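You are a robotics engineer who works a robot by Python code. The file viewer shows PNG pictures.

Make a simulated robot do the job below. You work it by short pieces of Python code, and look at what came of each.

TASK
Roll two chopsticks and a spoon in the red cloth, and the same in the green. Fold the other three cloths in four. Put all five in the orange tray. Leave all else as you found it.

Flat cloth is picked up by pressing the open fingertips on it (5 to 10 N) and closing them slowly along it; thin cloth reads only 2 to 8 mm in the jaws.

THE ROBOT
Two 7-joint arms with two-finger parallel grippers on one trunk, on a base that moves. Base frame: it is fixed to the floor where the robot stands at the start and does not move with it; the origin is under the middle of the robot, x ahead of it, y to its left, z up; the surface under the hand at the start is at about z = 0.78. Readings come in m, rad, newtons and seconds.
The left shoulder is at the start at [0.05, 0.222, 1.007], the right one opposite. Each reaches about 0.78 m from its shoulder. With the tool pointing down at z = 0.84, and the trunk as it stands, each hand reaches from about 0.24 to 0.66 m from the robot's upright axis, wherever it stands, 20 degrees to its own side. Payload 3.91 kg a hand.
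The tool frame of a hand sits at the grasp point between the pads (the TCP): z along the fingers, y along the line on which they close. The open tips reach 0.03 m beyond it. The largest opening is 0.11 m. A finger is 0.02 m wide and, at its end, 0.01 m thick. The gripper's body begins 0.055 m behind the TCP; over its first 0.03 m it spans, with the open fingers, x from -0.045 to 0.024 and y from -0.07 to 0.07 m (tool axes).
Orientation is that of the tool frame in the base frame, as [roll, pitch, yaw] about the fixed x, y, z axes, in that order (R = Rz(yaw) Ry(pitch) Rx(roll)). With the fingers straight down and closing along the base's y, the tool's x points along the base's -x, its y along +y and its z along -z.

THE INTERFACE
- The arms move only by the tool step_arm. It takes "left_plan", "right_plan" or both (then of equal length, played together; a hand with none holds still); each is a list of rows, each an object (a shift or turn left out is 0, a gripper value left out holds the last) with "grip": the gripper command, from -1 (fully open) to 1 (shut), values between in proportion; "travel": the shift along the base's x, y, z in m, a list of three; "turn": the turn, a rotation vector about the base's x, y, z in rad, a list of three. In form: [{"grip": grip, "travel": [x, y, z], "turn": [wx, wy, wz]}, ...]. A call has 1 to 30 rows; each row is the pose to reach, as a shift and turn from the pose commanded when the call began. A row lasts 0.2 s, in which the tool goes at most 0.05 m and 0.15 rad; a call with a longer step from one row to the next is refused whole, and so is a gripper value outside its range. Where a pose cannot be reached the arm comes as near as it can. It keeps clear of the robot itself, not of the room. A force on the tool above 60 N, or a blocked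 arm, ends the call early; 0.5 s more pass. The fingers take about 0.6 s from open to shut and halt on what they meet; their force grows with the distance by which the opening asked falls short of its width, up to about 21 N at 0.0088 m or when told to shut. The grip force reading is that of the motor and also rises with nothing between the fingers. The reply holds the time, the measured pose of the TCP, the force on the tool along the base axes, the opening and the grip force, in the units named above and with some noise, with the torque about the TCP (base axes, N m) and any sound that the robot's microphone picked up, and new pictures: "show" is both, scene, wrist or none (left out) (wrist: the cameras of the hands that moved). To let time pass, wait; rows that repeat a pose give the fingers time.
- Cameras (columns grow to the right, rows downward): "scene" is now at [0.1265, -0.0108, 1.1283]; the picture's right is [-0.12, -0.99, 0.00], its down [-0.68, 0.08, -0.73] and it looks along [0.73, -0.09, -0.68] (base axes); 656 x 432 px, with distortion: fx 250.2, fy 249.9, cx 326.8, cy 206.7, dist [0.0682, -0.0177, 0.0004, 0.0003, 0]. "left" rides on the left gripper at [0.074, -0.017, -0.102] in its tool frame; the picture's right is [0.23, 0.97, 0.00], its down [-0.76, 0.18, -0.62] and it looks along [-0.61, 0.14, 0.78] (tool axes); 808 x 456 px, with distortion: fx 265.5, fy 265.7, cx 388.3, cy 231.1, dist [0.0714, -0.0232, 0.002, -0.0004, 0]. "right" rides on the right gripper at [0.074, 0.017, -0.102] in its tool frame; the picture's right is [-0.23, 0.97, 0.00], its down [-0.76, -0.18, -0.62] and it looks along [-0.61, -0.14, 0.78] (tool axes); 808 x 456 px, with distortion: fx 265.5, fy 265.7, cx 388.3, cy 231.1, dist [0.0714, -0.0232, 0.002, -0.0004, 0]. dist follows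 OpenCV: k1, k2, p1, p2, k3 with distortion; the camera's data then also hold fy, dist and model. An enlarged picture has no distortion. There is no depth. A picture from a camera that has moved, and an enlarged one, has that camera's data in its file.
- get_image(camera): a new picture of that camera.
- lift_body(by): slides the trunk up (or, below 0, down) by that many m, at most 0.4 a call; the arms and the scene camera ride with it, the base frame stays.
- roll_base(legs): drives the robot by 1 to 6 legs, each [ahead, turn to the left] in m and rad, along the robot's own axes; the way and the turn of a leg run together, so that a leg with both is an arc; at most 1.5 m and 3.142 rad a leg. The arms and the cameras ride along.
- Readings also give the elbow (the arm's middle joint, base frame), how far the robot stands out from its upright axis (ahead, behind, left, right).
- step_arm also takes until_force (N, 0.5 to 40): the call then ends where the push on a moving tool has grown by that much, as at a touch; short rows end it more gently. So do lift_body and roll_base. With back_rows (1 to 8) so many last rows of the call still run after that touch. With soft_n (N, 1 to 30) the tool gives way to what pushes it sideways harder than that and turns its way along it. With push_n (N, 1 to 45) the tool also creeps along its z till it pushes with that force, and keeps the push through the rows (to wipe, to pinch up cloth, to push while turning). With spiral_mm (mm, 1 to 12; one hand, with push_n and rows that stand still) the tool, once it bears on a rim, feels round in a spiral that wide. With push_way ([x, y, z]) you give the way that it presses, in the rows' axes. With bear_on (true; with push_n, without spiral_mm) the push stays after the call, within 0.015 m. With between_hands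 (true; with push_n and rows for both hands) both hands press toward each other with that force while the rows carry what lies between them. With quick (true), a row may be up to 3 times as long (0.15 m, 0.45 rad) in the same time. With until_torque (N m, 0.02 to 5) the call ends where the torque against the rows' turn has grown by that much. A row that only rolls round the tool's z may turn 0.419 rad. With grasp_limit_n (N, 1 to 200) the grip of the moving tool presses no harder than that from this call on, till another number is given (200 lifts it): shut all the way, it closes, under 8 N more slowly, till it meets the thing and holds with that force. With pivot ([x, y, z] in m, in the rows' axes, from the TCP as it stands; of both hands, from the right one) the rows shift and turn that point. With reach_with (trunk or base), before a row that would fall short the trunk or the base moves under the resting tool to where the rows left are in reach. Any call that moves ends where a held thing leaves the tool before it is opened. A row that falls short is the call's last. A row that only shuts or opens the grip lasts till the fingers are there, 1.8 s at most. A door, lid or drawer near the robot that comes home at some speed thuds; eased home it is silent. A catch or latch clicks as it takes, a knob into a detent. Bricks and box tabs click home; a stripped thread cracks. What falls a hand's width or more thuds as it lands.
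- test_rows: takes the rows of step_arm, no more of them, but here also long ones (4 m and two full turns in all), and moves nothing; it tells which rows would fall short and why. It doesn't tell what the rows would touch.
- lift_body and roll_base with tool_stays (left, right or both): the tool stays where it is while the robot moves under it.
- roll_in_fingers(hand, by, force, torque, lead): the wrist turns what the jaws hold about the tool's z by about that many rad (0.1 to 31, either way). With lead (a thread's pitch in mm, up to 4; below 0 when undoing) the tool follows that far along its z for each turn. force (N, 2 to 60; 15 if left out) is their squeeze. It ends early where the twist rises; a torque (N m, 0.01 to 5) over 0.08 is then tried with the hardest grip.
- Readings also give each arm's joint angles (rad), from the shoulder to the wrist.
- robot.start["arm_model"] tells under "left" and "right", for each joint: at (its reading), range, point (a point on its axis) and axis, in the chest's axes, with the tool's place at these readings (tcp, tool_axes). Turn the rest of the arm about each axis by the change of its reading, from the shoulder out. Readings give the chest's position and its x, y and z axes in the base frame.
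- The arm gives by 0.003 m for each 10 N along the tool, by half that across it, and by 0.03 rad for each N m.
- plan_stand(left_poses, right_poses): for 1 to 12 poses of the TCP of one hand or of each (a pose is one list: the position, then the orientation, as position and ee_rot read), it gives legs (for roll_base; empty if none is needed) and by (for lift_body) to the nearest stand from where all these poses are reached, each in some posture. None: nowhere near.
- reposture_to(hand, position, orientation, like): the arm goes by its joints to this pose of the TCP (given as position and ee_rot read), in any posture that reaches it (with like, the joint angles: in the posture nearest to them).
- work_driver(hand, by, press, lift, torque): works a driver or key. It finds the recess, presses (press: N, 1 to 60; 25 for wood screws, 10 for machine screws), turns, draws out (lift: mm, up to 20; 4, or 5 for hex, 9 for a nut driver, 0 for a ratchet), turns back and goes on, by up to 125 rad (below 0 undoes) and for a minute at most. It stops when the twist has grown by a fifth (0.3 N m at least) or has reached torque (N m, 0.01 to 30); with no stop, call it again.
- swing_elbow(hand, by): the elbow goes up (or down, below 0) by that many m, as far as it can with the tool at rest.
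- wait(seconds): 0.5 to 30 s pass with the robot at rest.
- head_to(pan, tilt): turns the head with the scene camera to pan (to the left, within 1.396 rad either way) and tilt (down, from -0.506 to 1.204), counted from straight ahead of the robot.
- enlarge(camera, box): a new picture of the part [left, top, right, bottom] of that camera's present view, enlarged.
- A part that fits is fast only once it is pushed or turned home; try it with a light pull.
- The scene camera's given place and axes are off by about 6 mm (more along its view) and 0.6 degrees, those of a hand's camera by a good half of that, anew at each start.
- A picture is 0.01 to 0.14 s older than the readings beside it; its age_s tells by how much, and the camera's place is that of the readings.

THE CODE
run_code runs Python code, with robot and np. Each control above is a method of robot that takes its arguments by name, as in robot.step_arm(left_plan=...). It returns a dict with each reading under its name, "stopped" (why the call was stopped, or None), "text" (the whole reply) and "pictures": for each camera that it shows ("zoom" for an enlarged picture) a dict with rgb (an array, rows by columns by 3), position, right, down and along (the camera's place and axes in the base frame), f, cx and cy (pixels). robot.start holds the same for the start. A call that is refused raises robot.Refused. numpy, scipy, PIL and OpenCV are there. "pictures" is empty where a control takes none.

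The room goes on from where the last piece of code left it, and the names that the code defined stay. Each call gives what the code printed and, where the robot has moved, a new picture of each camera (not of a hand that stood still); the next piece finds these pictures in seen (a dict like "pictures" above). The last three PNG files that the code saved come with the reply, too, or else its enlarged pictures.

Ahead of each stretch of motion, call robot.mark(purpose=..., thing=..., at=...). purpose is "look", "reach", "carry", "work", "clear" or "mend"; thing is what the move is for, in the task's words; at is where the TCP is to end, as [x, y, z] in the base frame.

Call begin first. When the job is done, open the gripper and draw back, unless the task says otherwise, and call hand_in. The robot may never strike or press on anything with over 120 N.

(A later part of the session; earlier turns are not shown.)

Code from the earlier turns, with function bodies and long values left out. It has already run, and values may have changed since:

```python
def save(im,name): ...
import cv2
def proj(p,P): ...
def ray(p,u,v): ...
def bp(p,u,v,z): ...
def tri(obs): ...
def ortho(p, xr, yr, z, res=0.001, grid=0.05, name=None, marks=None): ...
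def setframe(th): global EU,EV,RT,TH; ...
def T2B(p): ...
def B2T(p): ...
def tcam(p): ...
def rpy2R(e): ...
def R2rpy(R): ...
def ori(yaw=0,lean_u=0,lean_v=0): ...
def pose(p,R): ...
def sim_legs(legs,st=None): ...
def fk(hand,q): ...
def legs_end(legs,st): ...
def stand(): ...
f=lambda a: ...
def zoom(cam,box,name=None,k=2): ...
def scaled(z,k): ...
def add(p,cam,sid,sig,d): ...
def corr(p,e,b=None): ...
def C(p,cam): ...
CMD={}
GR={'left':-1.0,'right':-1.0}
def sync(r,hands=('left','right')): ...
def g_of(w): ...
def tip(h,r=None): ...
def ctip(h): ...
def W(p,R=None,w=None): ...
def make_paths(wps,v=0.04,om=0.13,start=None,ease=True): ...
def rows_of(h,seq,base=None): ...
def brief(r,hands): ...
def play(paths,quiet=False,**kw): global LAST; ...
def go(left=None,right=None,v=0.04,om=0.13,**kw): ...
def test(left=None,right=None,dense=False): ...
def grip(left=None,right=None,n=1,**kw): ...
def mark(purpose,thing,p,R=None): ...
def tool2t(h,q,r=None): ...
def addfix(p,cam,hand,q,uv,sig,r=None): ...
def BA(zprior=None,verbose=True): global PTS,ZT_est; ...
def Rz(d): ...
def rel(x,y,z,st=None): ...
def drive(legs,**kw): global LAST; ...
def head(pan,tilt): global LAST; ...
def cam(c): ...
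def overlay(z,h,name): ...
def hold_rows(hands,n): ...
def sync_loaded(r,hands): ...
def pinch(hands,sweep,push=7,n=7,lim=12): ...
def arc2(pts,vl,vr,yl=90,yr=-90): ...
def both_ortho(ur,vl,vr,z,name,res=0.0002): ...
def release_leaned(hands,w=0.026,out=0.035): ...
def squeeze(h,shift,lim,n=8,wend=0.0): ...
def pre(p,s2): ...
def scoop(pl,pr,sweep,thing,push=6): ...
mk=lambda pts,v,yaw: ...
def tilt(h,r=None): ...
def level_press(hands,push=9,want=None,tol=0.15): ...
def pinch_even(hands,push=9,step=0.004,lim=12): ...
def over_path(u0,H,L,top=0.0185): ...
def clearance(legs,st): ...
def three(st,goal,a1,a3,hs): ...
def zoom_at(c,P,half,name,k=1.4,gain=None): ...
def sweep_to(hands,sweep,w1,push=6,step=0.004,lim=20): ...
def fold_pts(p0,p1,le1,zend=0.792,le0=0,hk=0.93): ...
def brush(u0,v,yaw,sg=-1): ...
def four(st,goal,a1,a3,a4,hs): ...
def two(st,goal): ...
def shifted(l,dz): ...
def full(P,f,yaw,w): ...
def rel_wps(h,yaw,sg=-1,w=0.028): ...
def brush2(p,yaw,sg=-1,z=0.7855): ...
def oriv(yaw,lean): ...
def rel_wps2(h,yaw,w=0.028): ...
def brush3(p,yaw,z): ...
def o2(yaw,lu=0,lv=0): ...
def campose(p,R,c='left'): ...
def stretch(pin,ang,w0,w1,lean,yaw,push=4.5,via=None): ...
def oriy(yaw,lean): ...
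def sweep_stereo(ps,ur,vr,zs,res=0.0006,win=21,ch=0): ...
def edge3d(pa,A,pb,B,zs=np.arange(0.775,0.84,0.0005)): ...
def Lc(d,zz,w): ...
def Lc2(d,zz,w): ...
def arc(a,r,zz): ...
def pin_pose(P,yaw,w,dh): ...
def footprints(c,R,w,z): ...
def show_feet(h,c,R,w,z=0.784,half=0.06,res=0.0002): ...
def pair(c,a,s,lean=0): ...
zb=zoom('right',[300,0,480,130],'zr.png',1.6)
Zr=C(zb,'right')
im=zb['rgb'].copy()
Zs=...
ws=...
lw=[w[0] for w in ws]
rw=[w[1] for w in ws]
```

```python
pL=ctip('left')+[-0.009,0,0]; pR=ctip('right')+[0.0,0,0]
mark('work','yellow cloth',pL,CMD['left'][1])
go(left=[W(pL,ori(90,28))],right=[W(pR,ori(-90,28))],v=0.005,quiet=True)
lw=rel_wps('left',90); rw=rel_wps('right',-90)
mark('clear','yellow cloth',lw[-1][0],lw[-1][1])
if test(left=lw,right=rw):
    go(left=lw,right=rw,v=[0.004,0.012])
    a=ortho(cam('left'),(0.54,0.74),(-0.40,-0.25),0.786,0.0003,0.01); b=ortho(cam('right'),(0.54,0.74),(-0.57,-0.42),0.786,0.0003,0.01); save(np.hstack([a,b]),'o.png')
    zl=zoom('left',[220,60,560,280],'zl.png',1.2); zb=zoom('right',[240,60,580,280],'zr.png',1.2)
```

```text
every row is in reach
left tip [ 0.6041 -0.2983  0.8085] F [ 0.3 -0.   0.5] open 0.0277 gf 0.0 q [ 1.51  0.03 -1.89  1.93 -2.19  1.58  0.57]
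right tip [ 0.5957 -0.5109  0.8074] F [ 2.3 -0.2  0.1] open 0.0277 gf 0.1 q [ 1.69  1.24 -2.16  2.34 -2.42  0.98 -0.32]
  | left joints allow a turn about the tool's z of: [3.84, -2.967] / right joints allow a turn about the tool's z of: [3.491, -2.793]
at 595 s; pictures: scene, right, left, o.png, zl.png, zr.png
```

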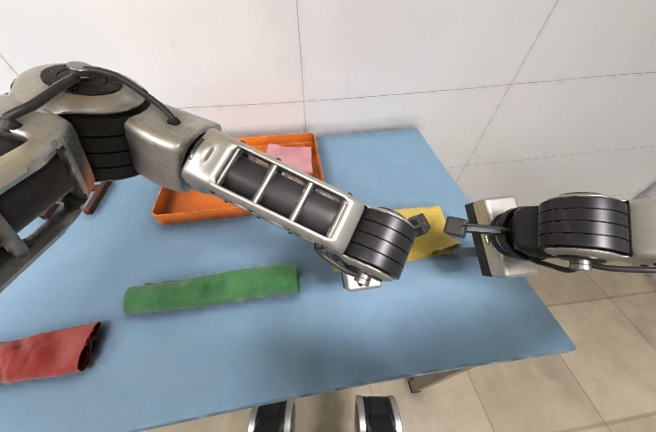

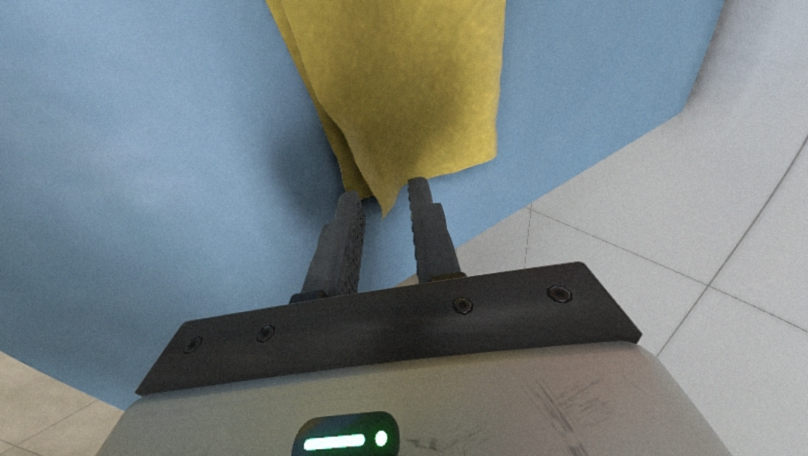

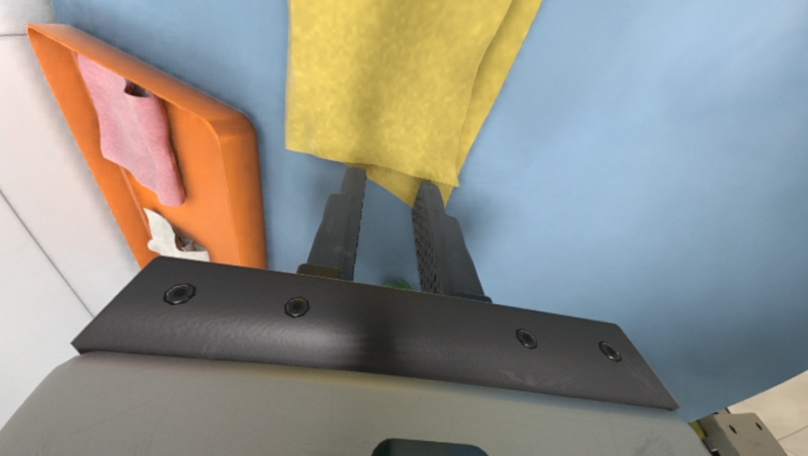

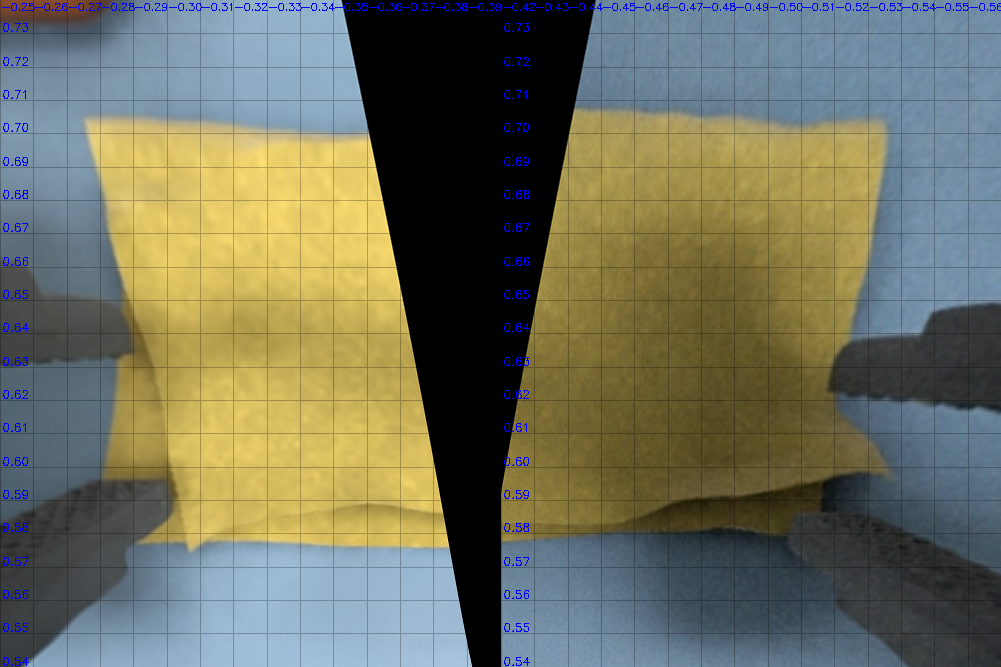

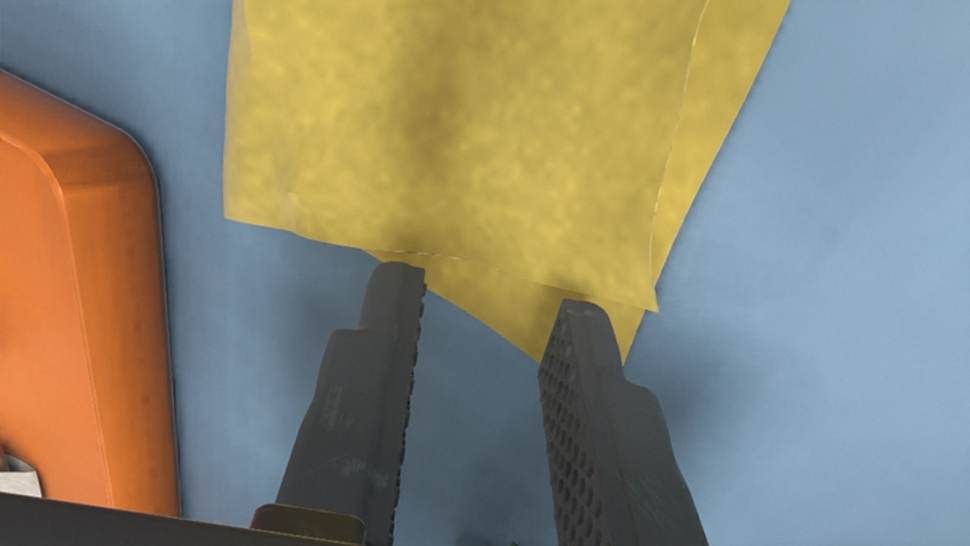

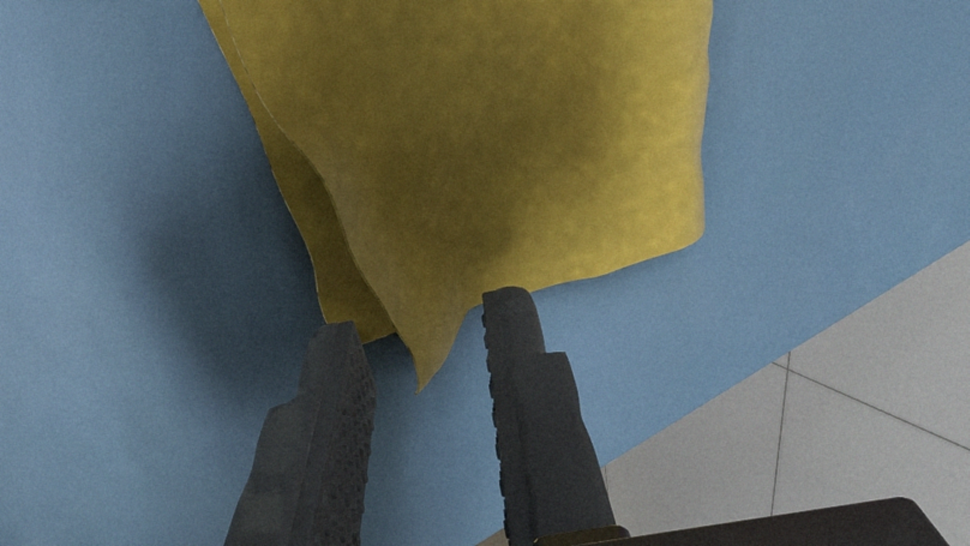

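```python
tl=ctip('left'); tr=ctip('right')
cM=np.array([0.640,-0.406,0])
lw=[W(tl+[-0.012,0.004,0.03],ori(95,24),0.035),W([0.615,-0.345,0.86],ori(140,10),0.046),W(cM+[0,0,0.84],ori(176,0)),W(cM+[0,0,0.822],ori(180,0))]
rw=[W(tr+[-0.012,-0.008,0.03],ori(-88,24),0.035),W([0.565,-0.555,0.875],ori(-60,16,18),0.046),W([0.555,-0.565,0.885],oriv(-32,32)),W([0.555,-0.565,0.885],oriv(-28,35))]
mark('reach','yellow cloth',cM+[0,0,0.784])
if test(left=lw,right=rw):
    go(left=lw,right=rw,v=[0.025,0.035,0.03,0.015])
    print(tilt('left'))
    pl=cam('left'); ortho(pl,(0.55,0.73),(-0.56,-0.25),0.786,0.0003,0.01,'o.png',marks=footprints(cM,ori(180),0.046,0.786))
    z=zoom('scene',[310,170,510,310],'zs.png',1.6)
```

```text
every row is in reach
left tip [ 0.6404 -0.4053  0.8224] F [-0.5  0.6  1.7] open 0.0459 gf 0.1 q [ 1.36 -0.24 -1.5   1.06 -1.8   1.58  1.43]
right tip [ 0.5548 -0.5649  0.8837] F [ 2.3 -0.7  2.3] open 0.0459 gf 0.1 q [ 1.88  1.63 -2.01  2.03 -1.15  1.08 -2.54]
  | left joints allow a turn about the tool's z of: [4.363, -1.571] / right joints allow a turn about the tool's z of: [5.411, -0.349]
[-0.29  0.32]
at 599 s; pictures: scene, right, left, o.png, zs.png
```

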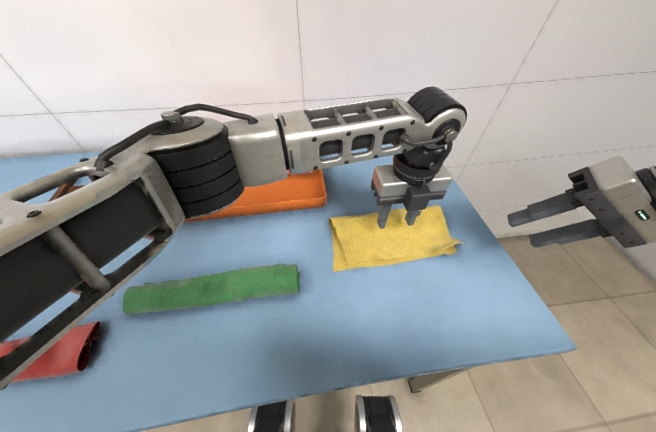

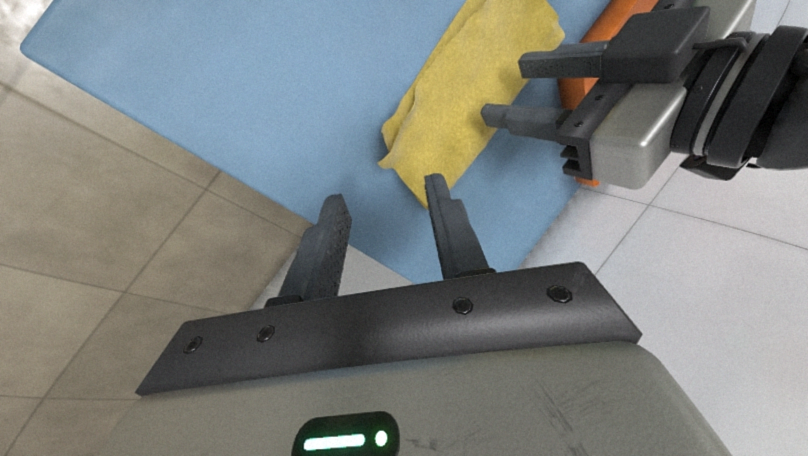

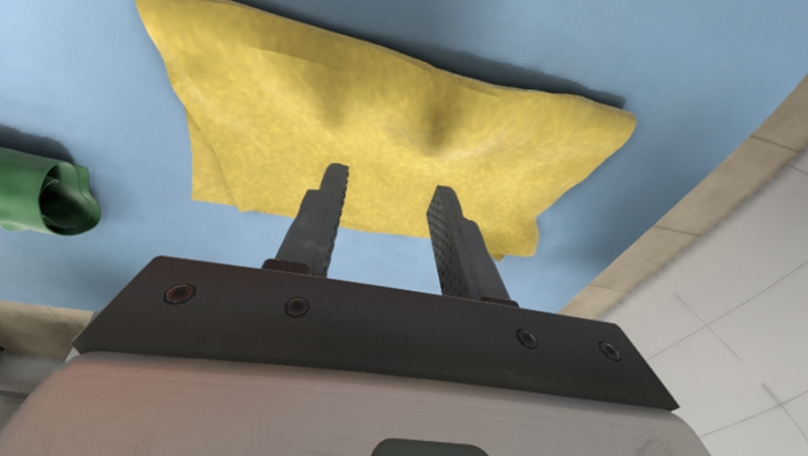

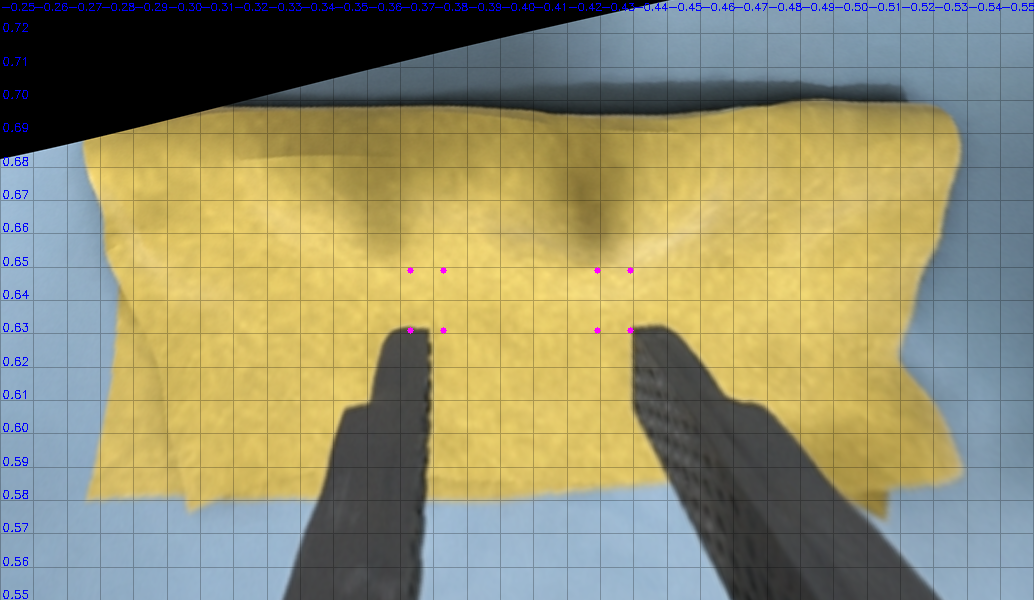

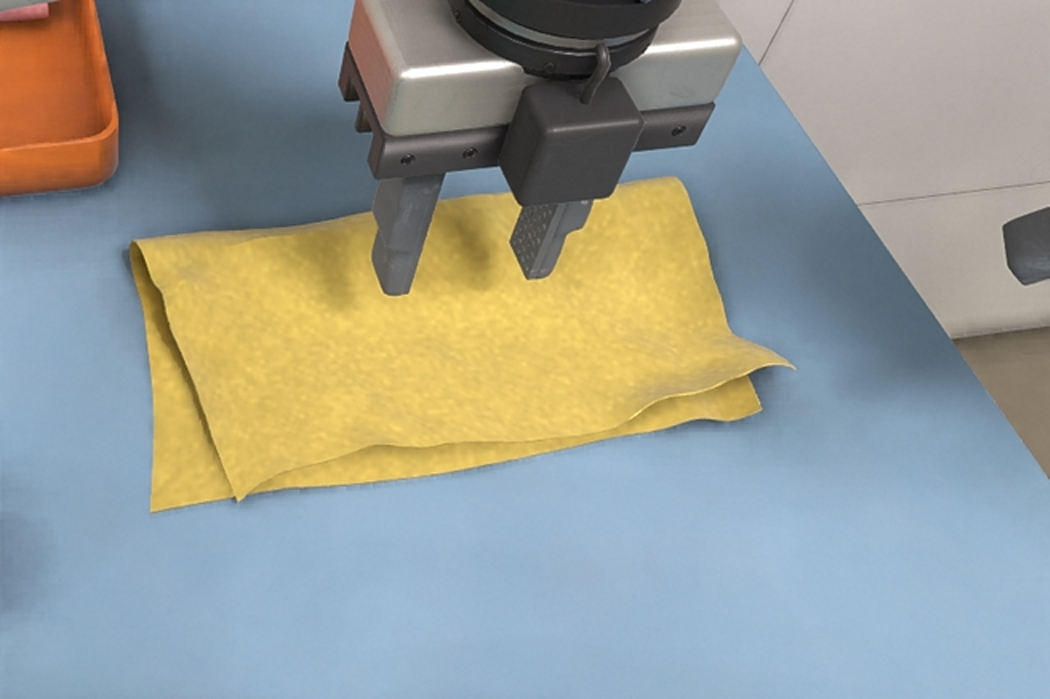

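```python
cM=np.array([0.640,-0.405,0])
mark('reach','yellow cloth',cM+[0,0,0.783])
go(left=[W(cM+[0,0,0.795],ori(180,0.3,-0.3)),W(cM+[0,0,0.7835])],v=[0.015,0.007],quiet=True)
r=play(hold_rows(['left'],4),push_n=7); sync_loaded(r,['left']); print(tilt('left'))
r=pinch_even(['left'],push=7,lim=16)
zl=zoom('left',[200,30,600,260],'zl.png',1.3); z=zoom('scene',[320,185,480,295],'zs.png',1.6); zb=zoom('right',[340,0,620,220],'zr.png',1.3)
```

```text
left tip [ 0.6408 -0.4043  0.7818] F [-0.6  0.2  7.2] open 0.0459 gf 0.0 q [ 1.29 -0.24 -1.55  1.02 -1.84  1.5   1.41]
  | left joints allow a turn about the tool's z of: [4.363, -1.571]
[-0.17 -0.21]
left tip [ 0.641  -0.4046  0.7817] F [-0.8  0.4  7. ] open 0.0101 gf 13.7 q [ 1.29 -0.24 -1.55  1.02 -1.84  1.5   1.41]
  | left joints allow a turn about the tool's z of: [4.363, -1.571]
at 606 s; pictures: scene, left, zl.png, zs.png, zr.png
```

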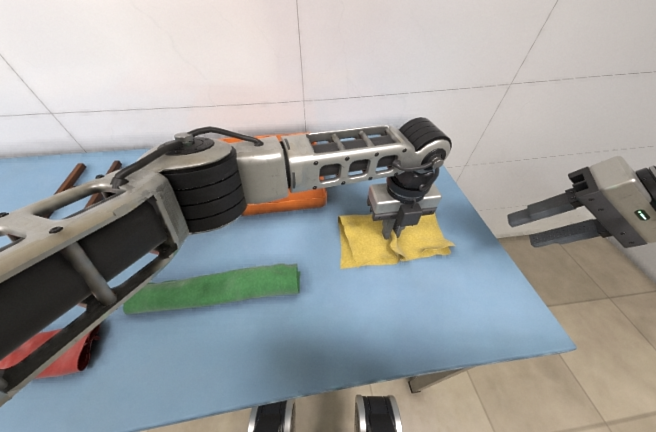

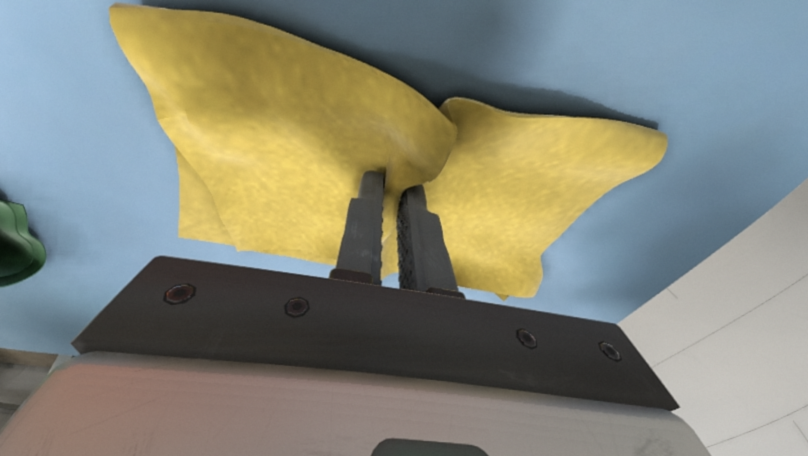

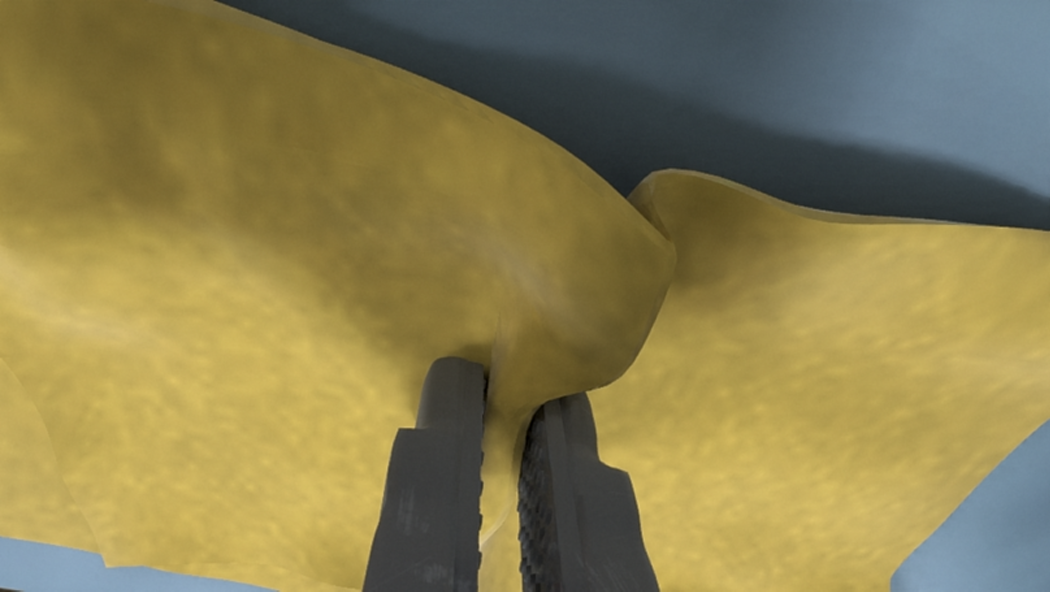

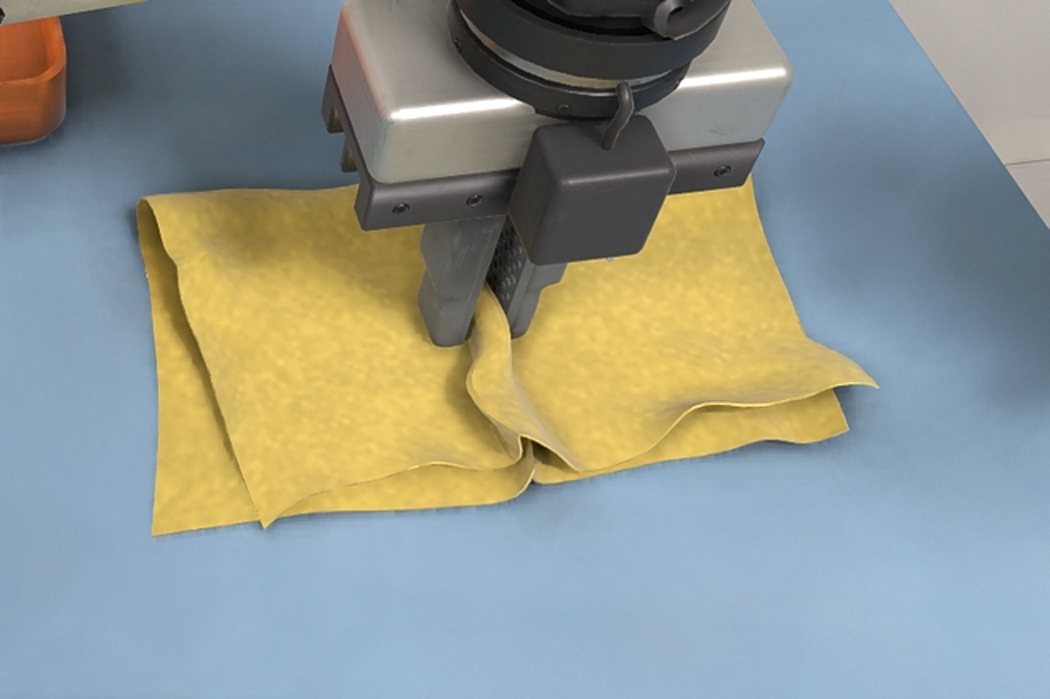

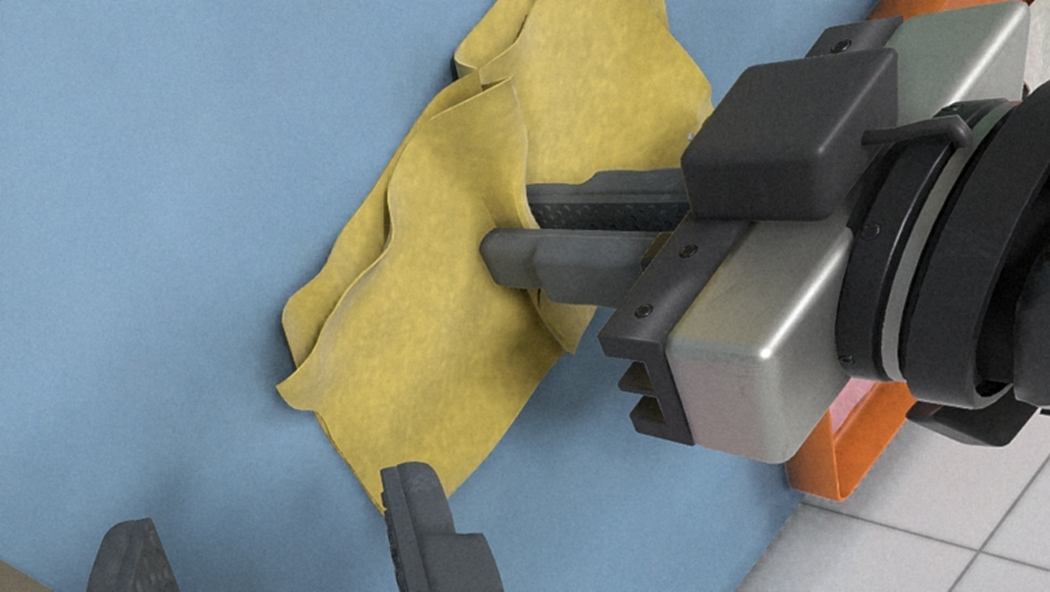

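```python
t=ctip('left')
mark('work','yellow cloth',t+[0,0,0.06])
r=go(left=[W(t+[0,0,0.003],None,0.0)],v=0.001,grasp_limit_n=200)
r=go(left=[W(t+[0,0,0.025],None,0.0)],v=0.008)
zl=zoom('left',[200,30,600,260],'zl.png',1.3); z=zoom('scene',[320,185,480,295],'zs.png',1.6); zb=zoom('right',[340,0,620,220],'zr.png',1.3)
```

```text
left tip [ 0.6407 -0.4047  0.7821] F [-0.6  0.   2.5] open 0.0031 gf 8.1 q [ 1.3  -0.24 -1.55  1.02 -1.84  1.5   1.41]
  | left joints allow a turn about the tool's z of: [4.363, -1.571]
left tip [ 0.6411 -0.4039  0.8047] F [-0.5 -0.5 -0.9] open 0.0031 gf 8.3 q [ 1.33 -0.23 -1.52  1.06 -1.82  1.54  1.43]
  | left joints allow a turn about the tool's z of: [4.363, -1.571]
at 608 s; pictures: scene, left, zl.png, zs.png, zr.png
```

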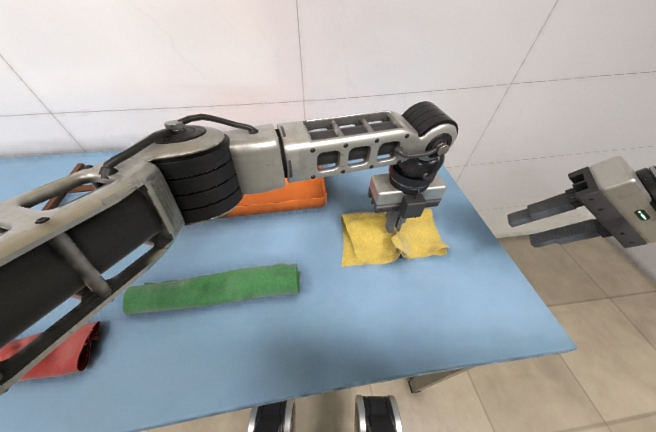

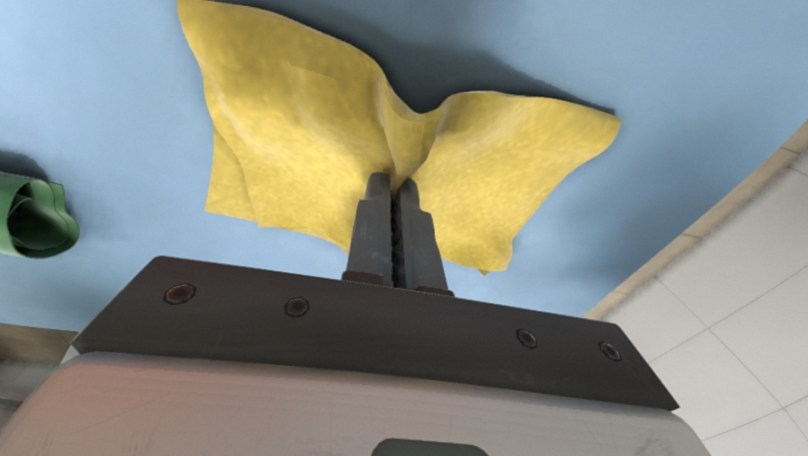

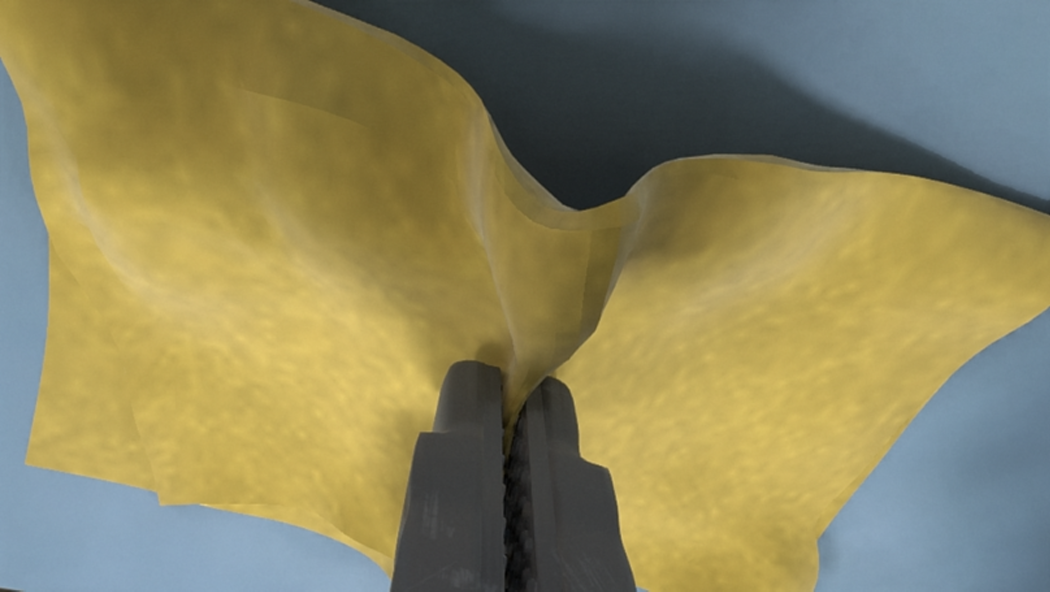

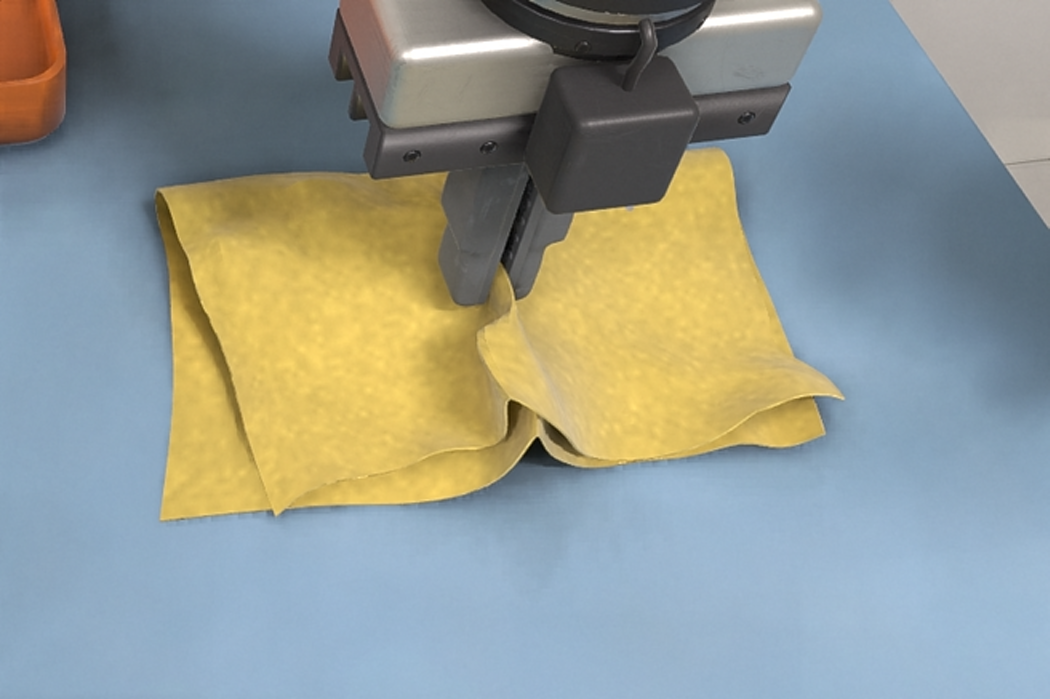

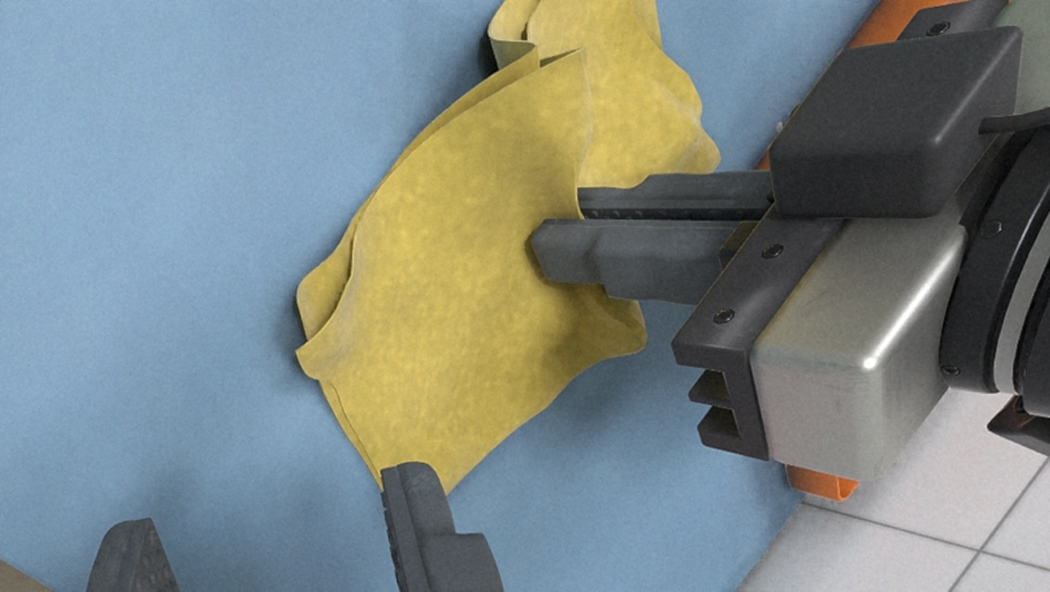

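```python
print(g_of(0.0),GR)
t=ctip('left')
r=go(left=[W(t+[0,0,0.035],None,0.0)],v=0.01,grasp_limit_n=19)
zl=zoom('left',[200,30,600,260],'zl.png',1.3); z=zoom('scene',[320,185,480,295],'zs.png',1.6); zb=zoom('right',[340,0,620,220],'zr.png',1.3)
```

```text
1.0 {'left': 1.0, 'right': 0.1636363636363637}
left tip [ 0.6412 -0.4038  0.8398] F [-1.   0.7 -1.9] open 0.0031 gf 8.1 q [ 1.39 -0.22 -1.48  1.09 -1.78  1.6   1.44]
  | left joints allow a turn about the tool's z of: [4.363, -1.571]
at 610 s; pictures: scene, left, zl.png, zs.png, zr.png
```

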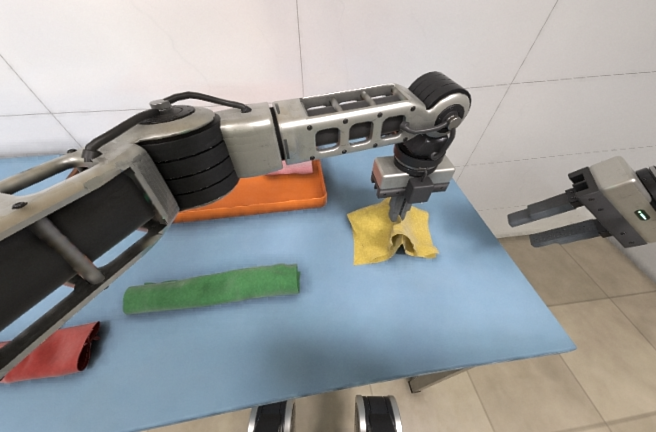

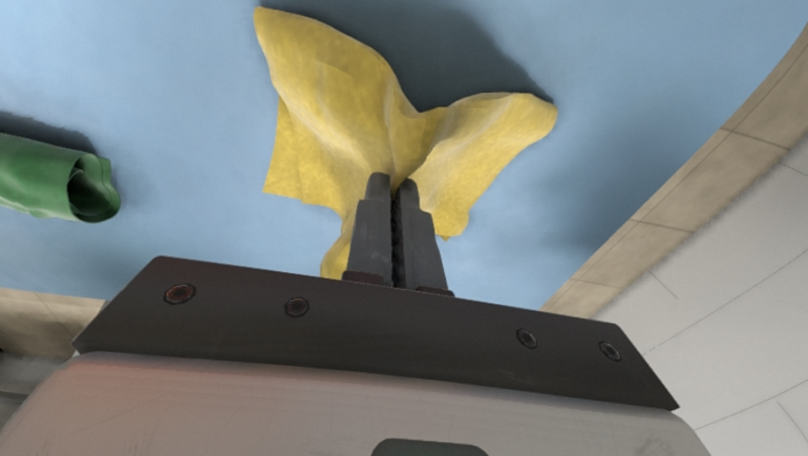

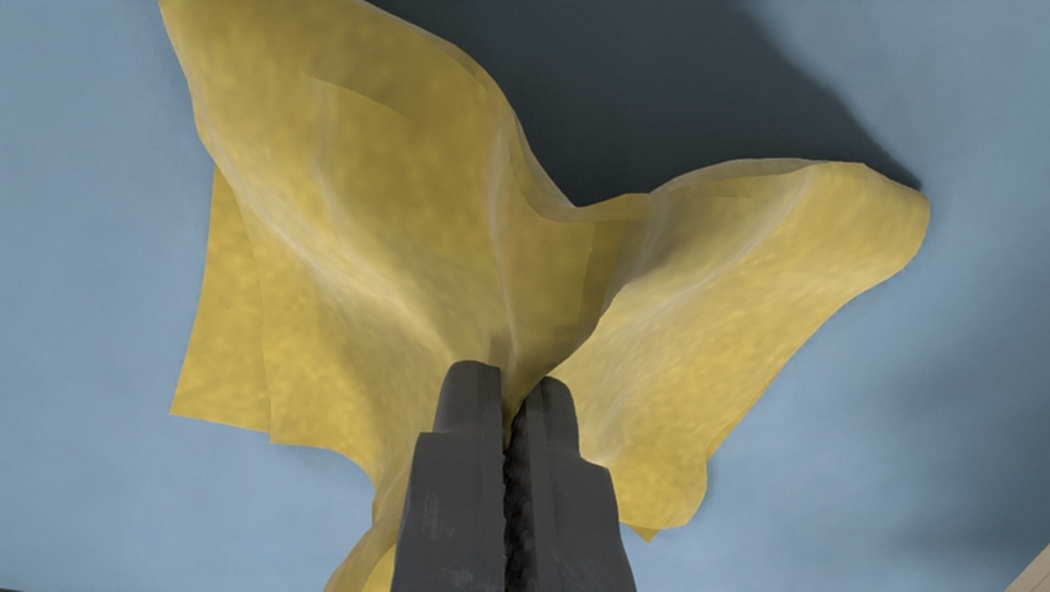

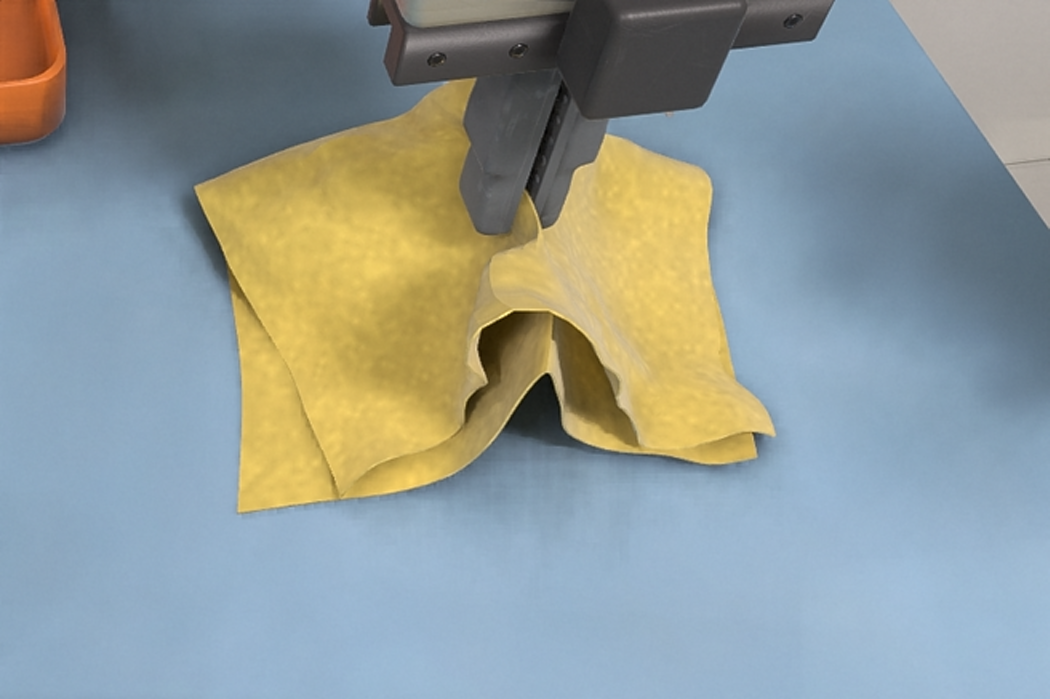

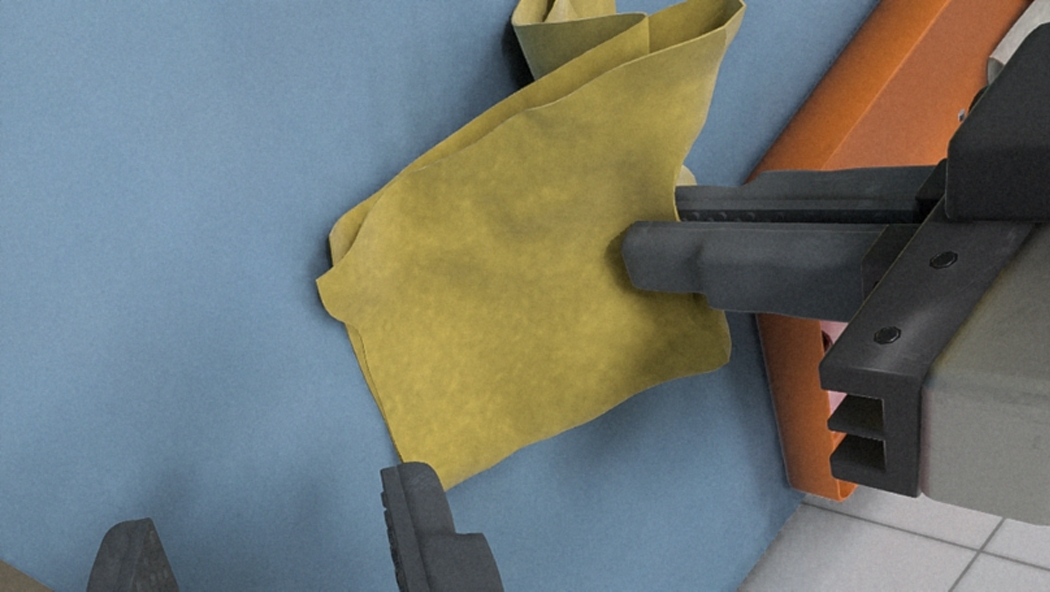

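```python
t=ctip('left')
lw=[W(t+[0,0.003,0.05],None,0.0),W([0.65,-0.385,0.925],ori(168))]
mark('carry','yellow cloth',lw[-1][0])
r=go(left=lw,v=[0.014,0.016])
zl=zoom('left',[200,30,600,260],'zl.png',1.3); z=zoom('scene',[310,140,490,270],'zs.png',1.6); zb=zoom('right',[380,0,660,220],'zr.png',1.3)
```

```text
left tip [ 0.65   -0.3839  0.925 ] F [-2.1  0.1 -0.7] open 0.0031 gf 8.3 q [ 1.54 -0.16 -1.38  1.16 -1.68  1.73  1.25]
  | left joints allow a turn about the tool's z of: [4.189, -1.745]
at 613 s; pictures: scene, left, zl.png, zs.png, zr.png
```

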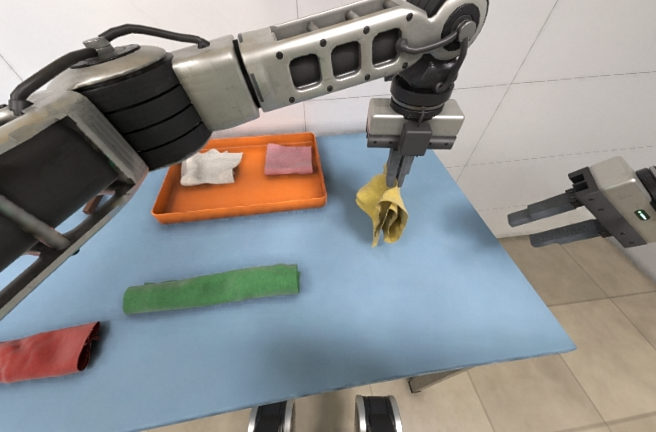

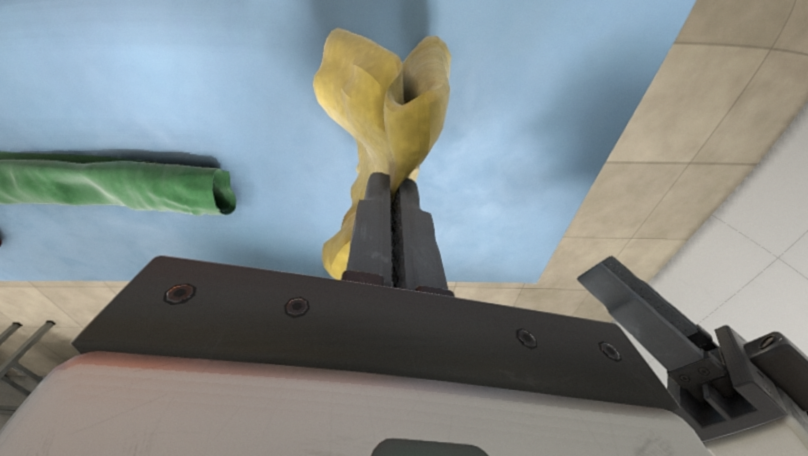

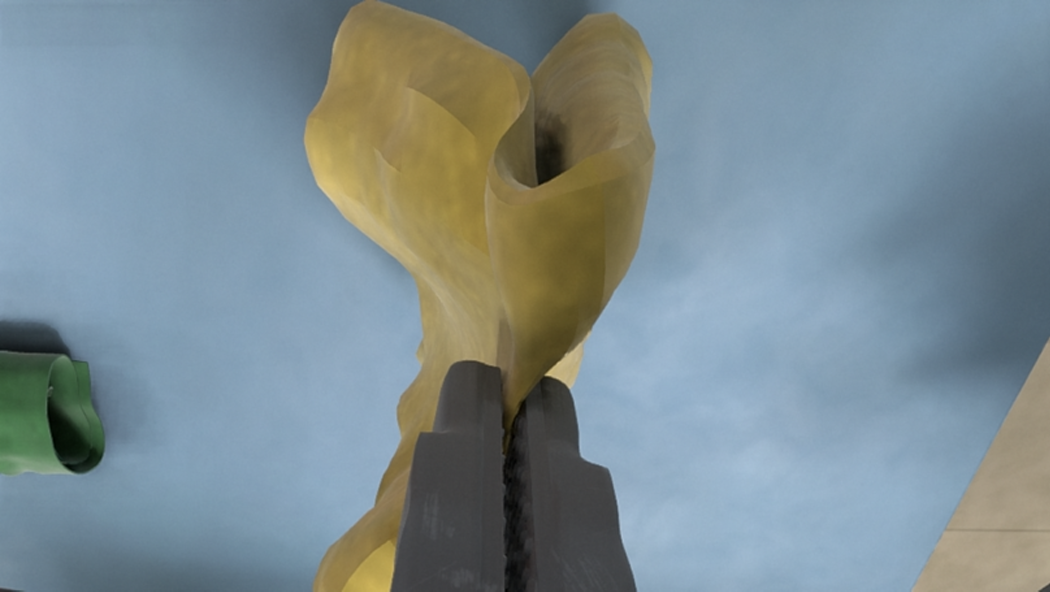

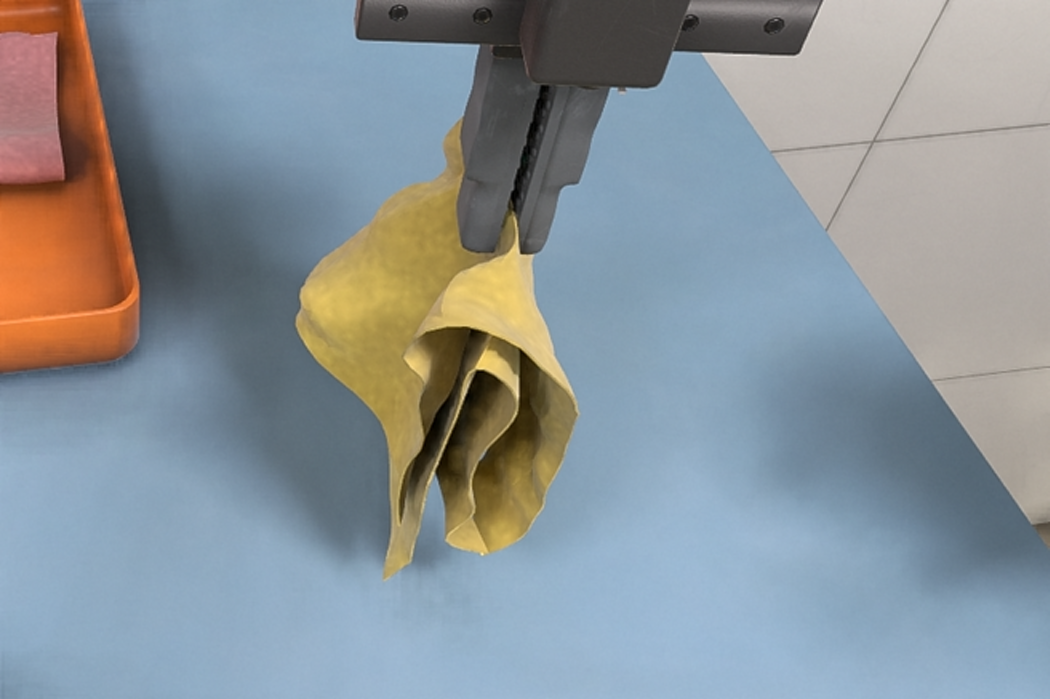

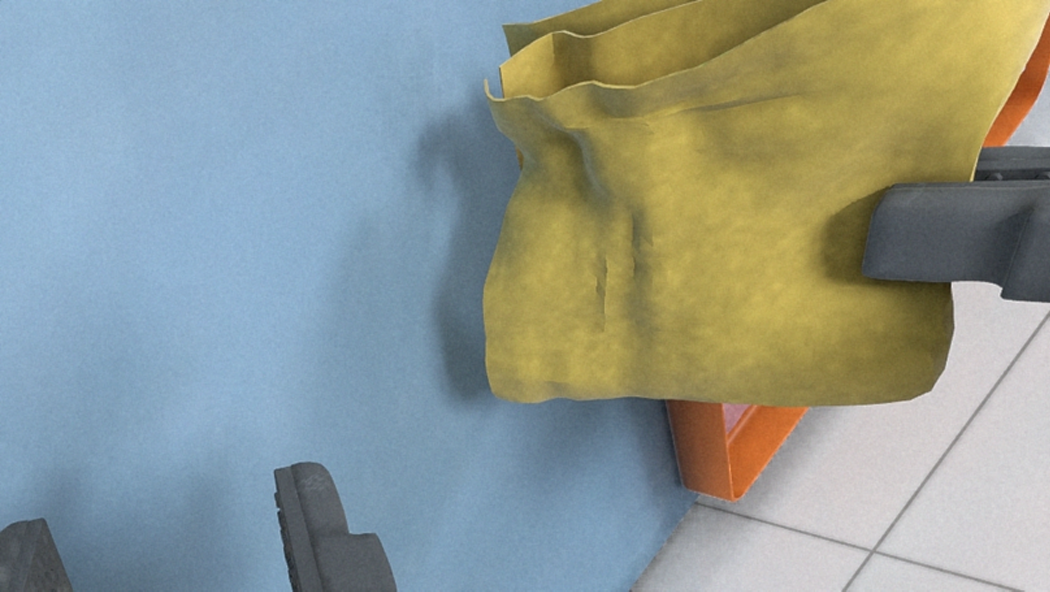

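```python
Zs,Zr=C(z,'scene'),C(zb,'right')
print(tri([(Zs,387,578),(Zr,504,25)]),tri([(Zs,483,553),(Zr,487,80)]))
lw=[W([0.71,-0.31,0.955],ori(148,5)),W([0.82,-0.19,0.96],ori(115,18)),W([0.91,-0.12,0.945],ori(94,29)),W([0.945,-0.105,0.93],ori(90,32))]
mark('carry','yellow cloth',[0.87,-0.105,0.80],ori(90,35))
if test(left=lw):
    r=go(left=lw,v=[0.026,0.03,0.024,0.012])
    zl=zoom('left',[150,0,650,280],'zl.png',1.5); z=zoom('scene',[170,75,350,205],'zs.png',1.8)
```

```text
(array([ 0.60390979, -0.35217157,  0.80339245]), array([0.0006, 0.0006])) (array([ 0.59956289, -0.38279809,  0.81940621]), array([0.0008, 0.0008]))
every row is in reach
left tip [ 0.9449 -0.104   0.9302] F [-1.2 -1.9  0. ] open 0.0028 gf 8.8 q [ 1.57  0.47 -1.52  1.1  -2.    1.22 -0.73]
  | left joints allow a turn about the tool's z of: [2.269, -4.014]
at 617 s; pictures: scene, left, zl.png, zs.png
```

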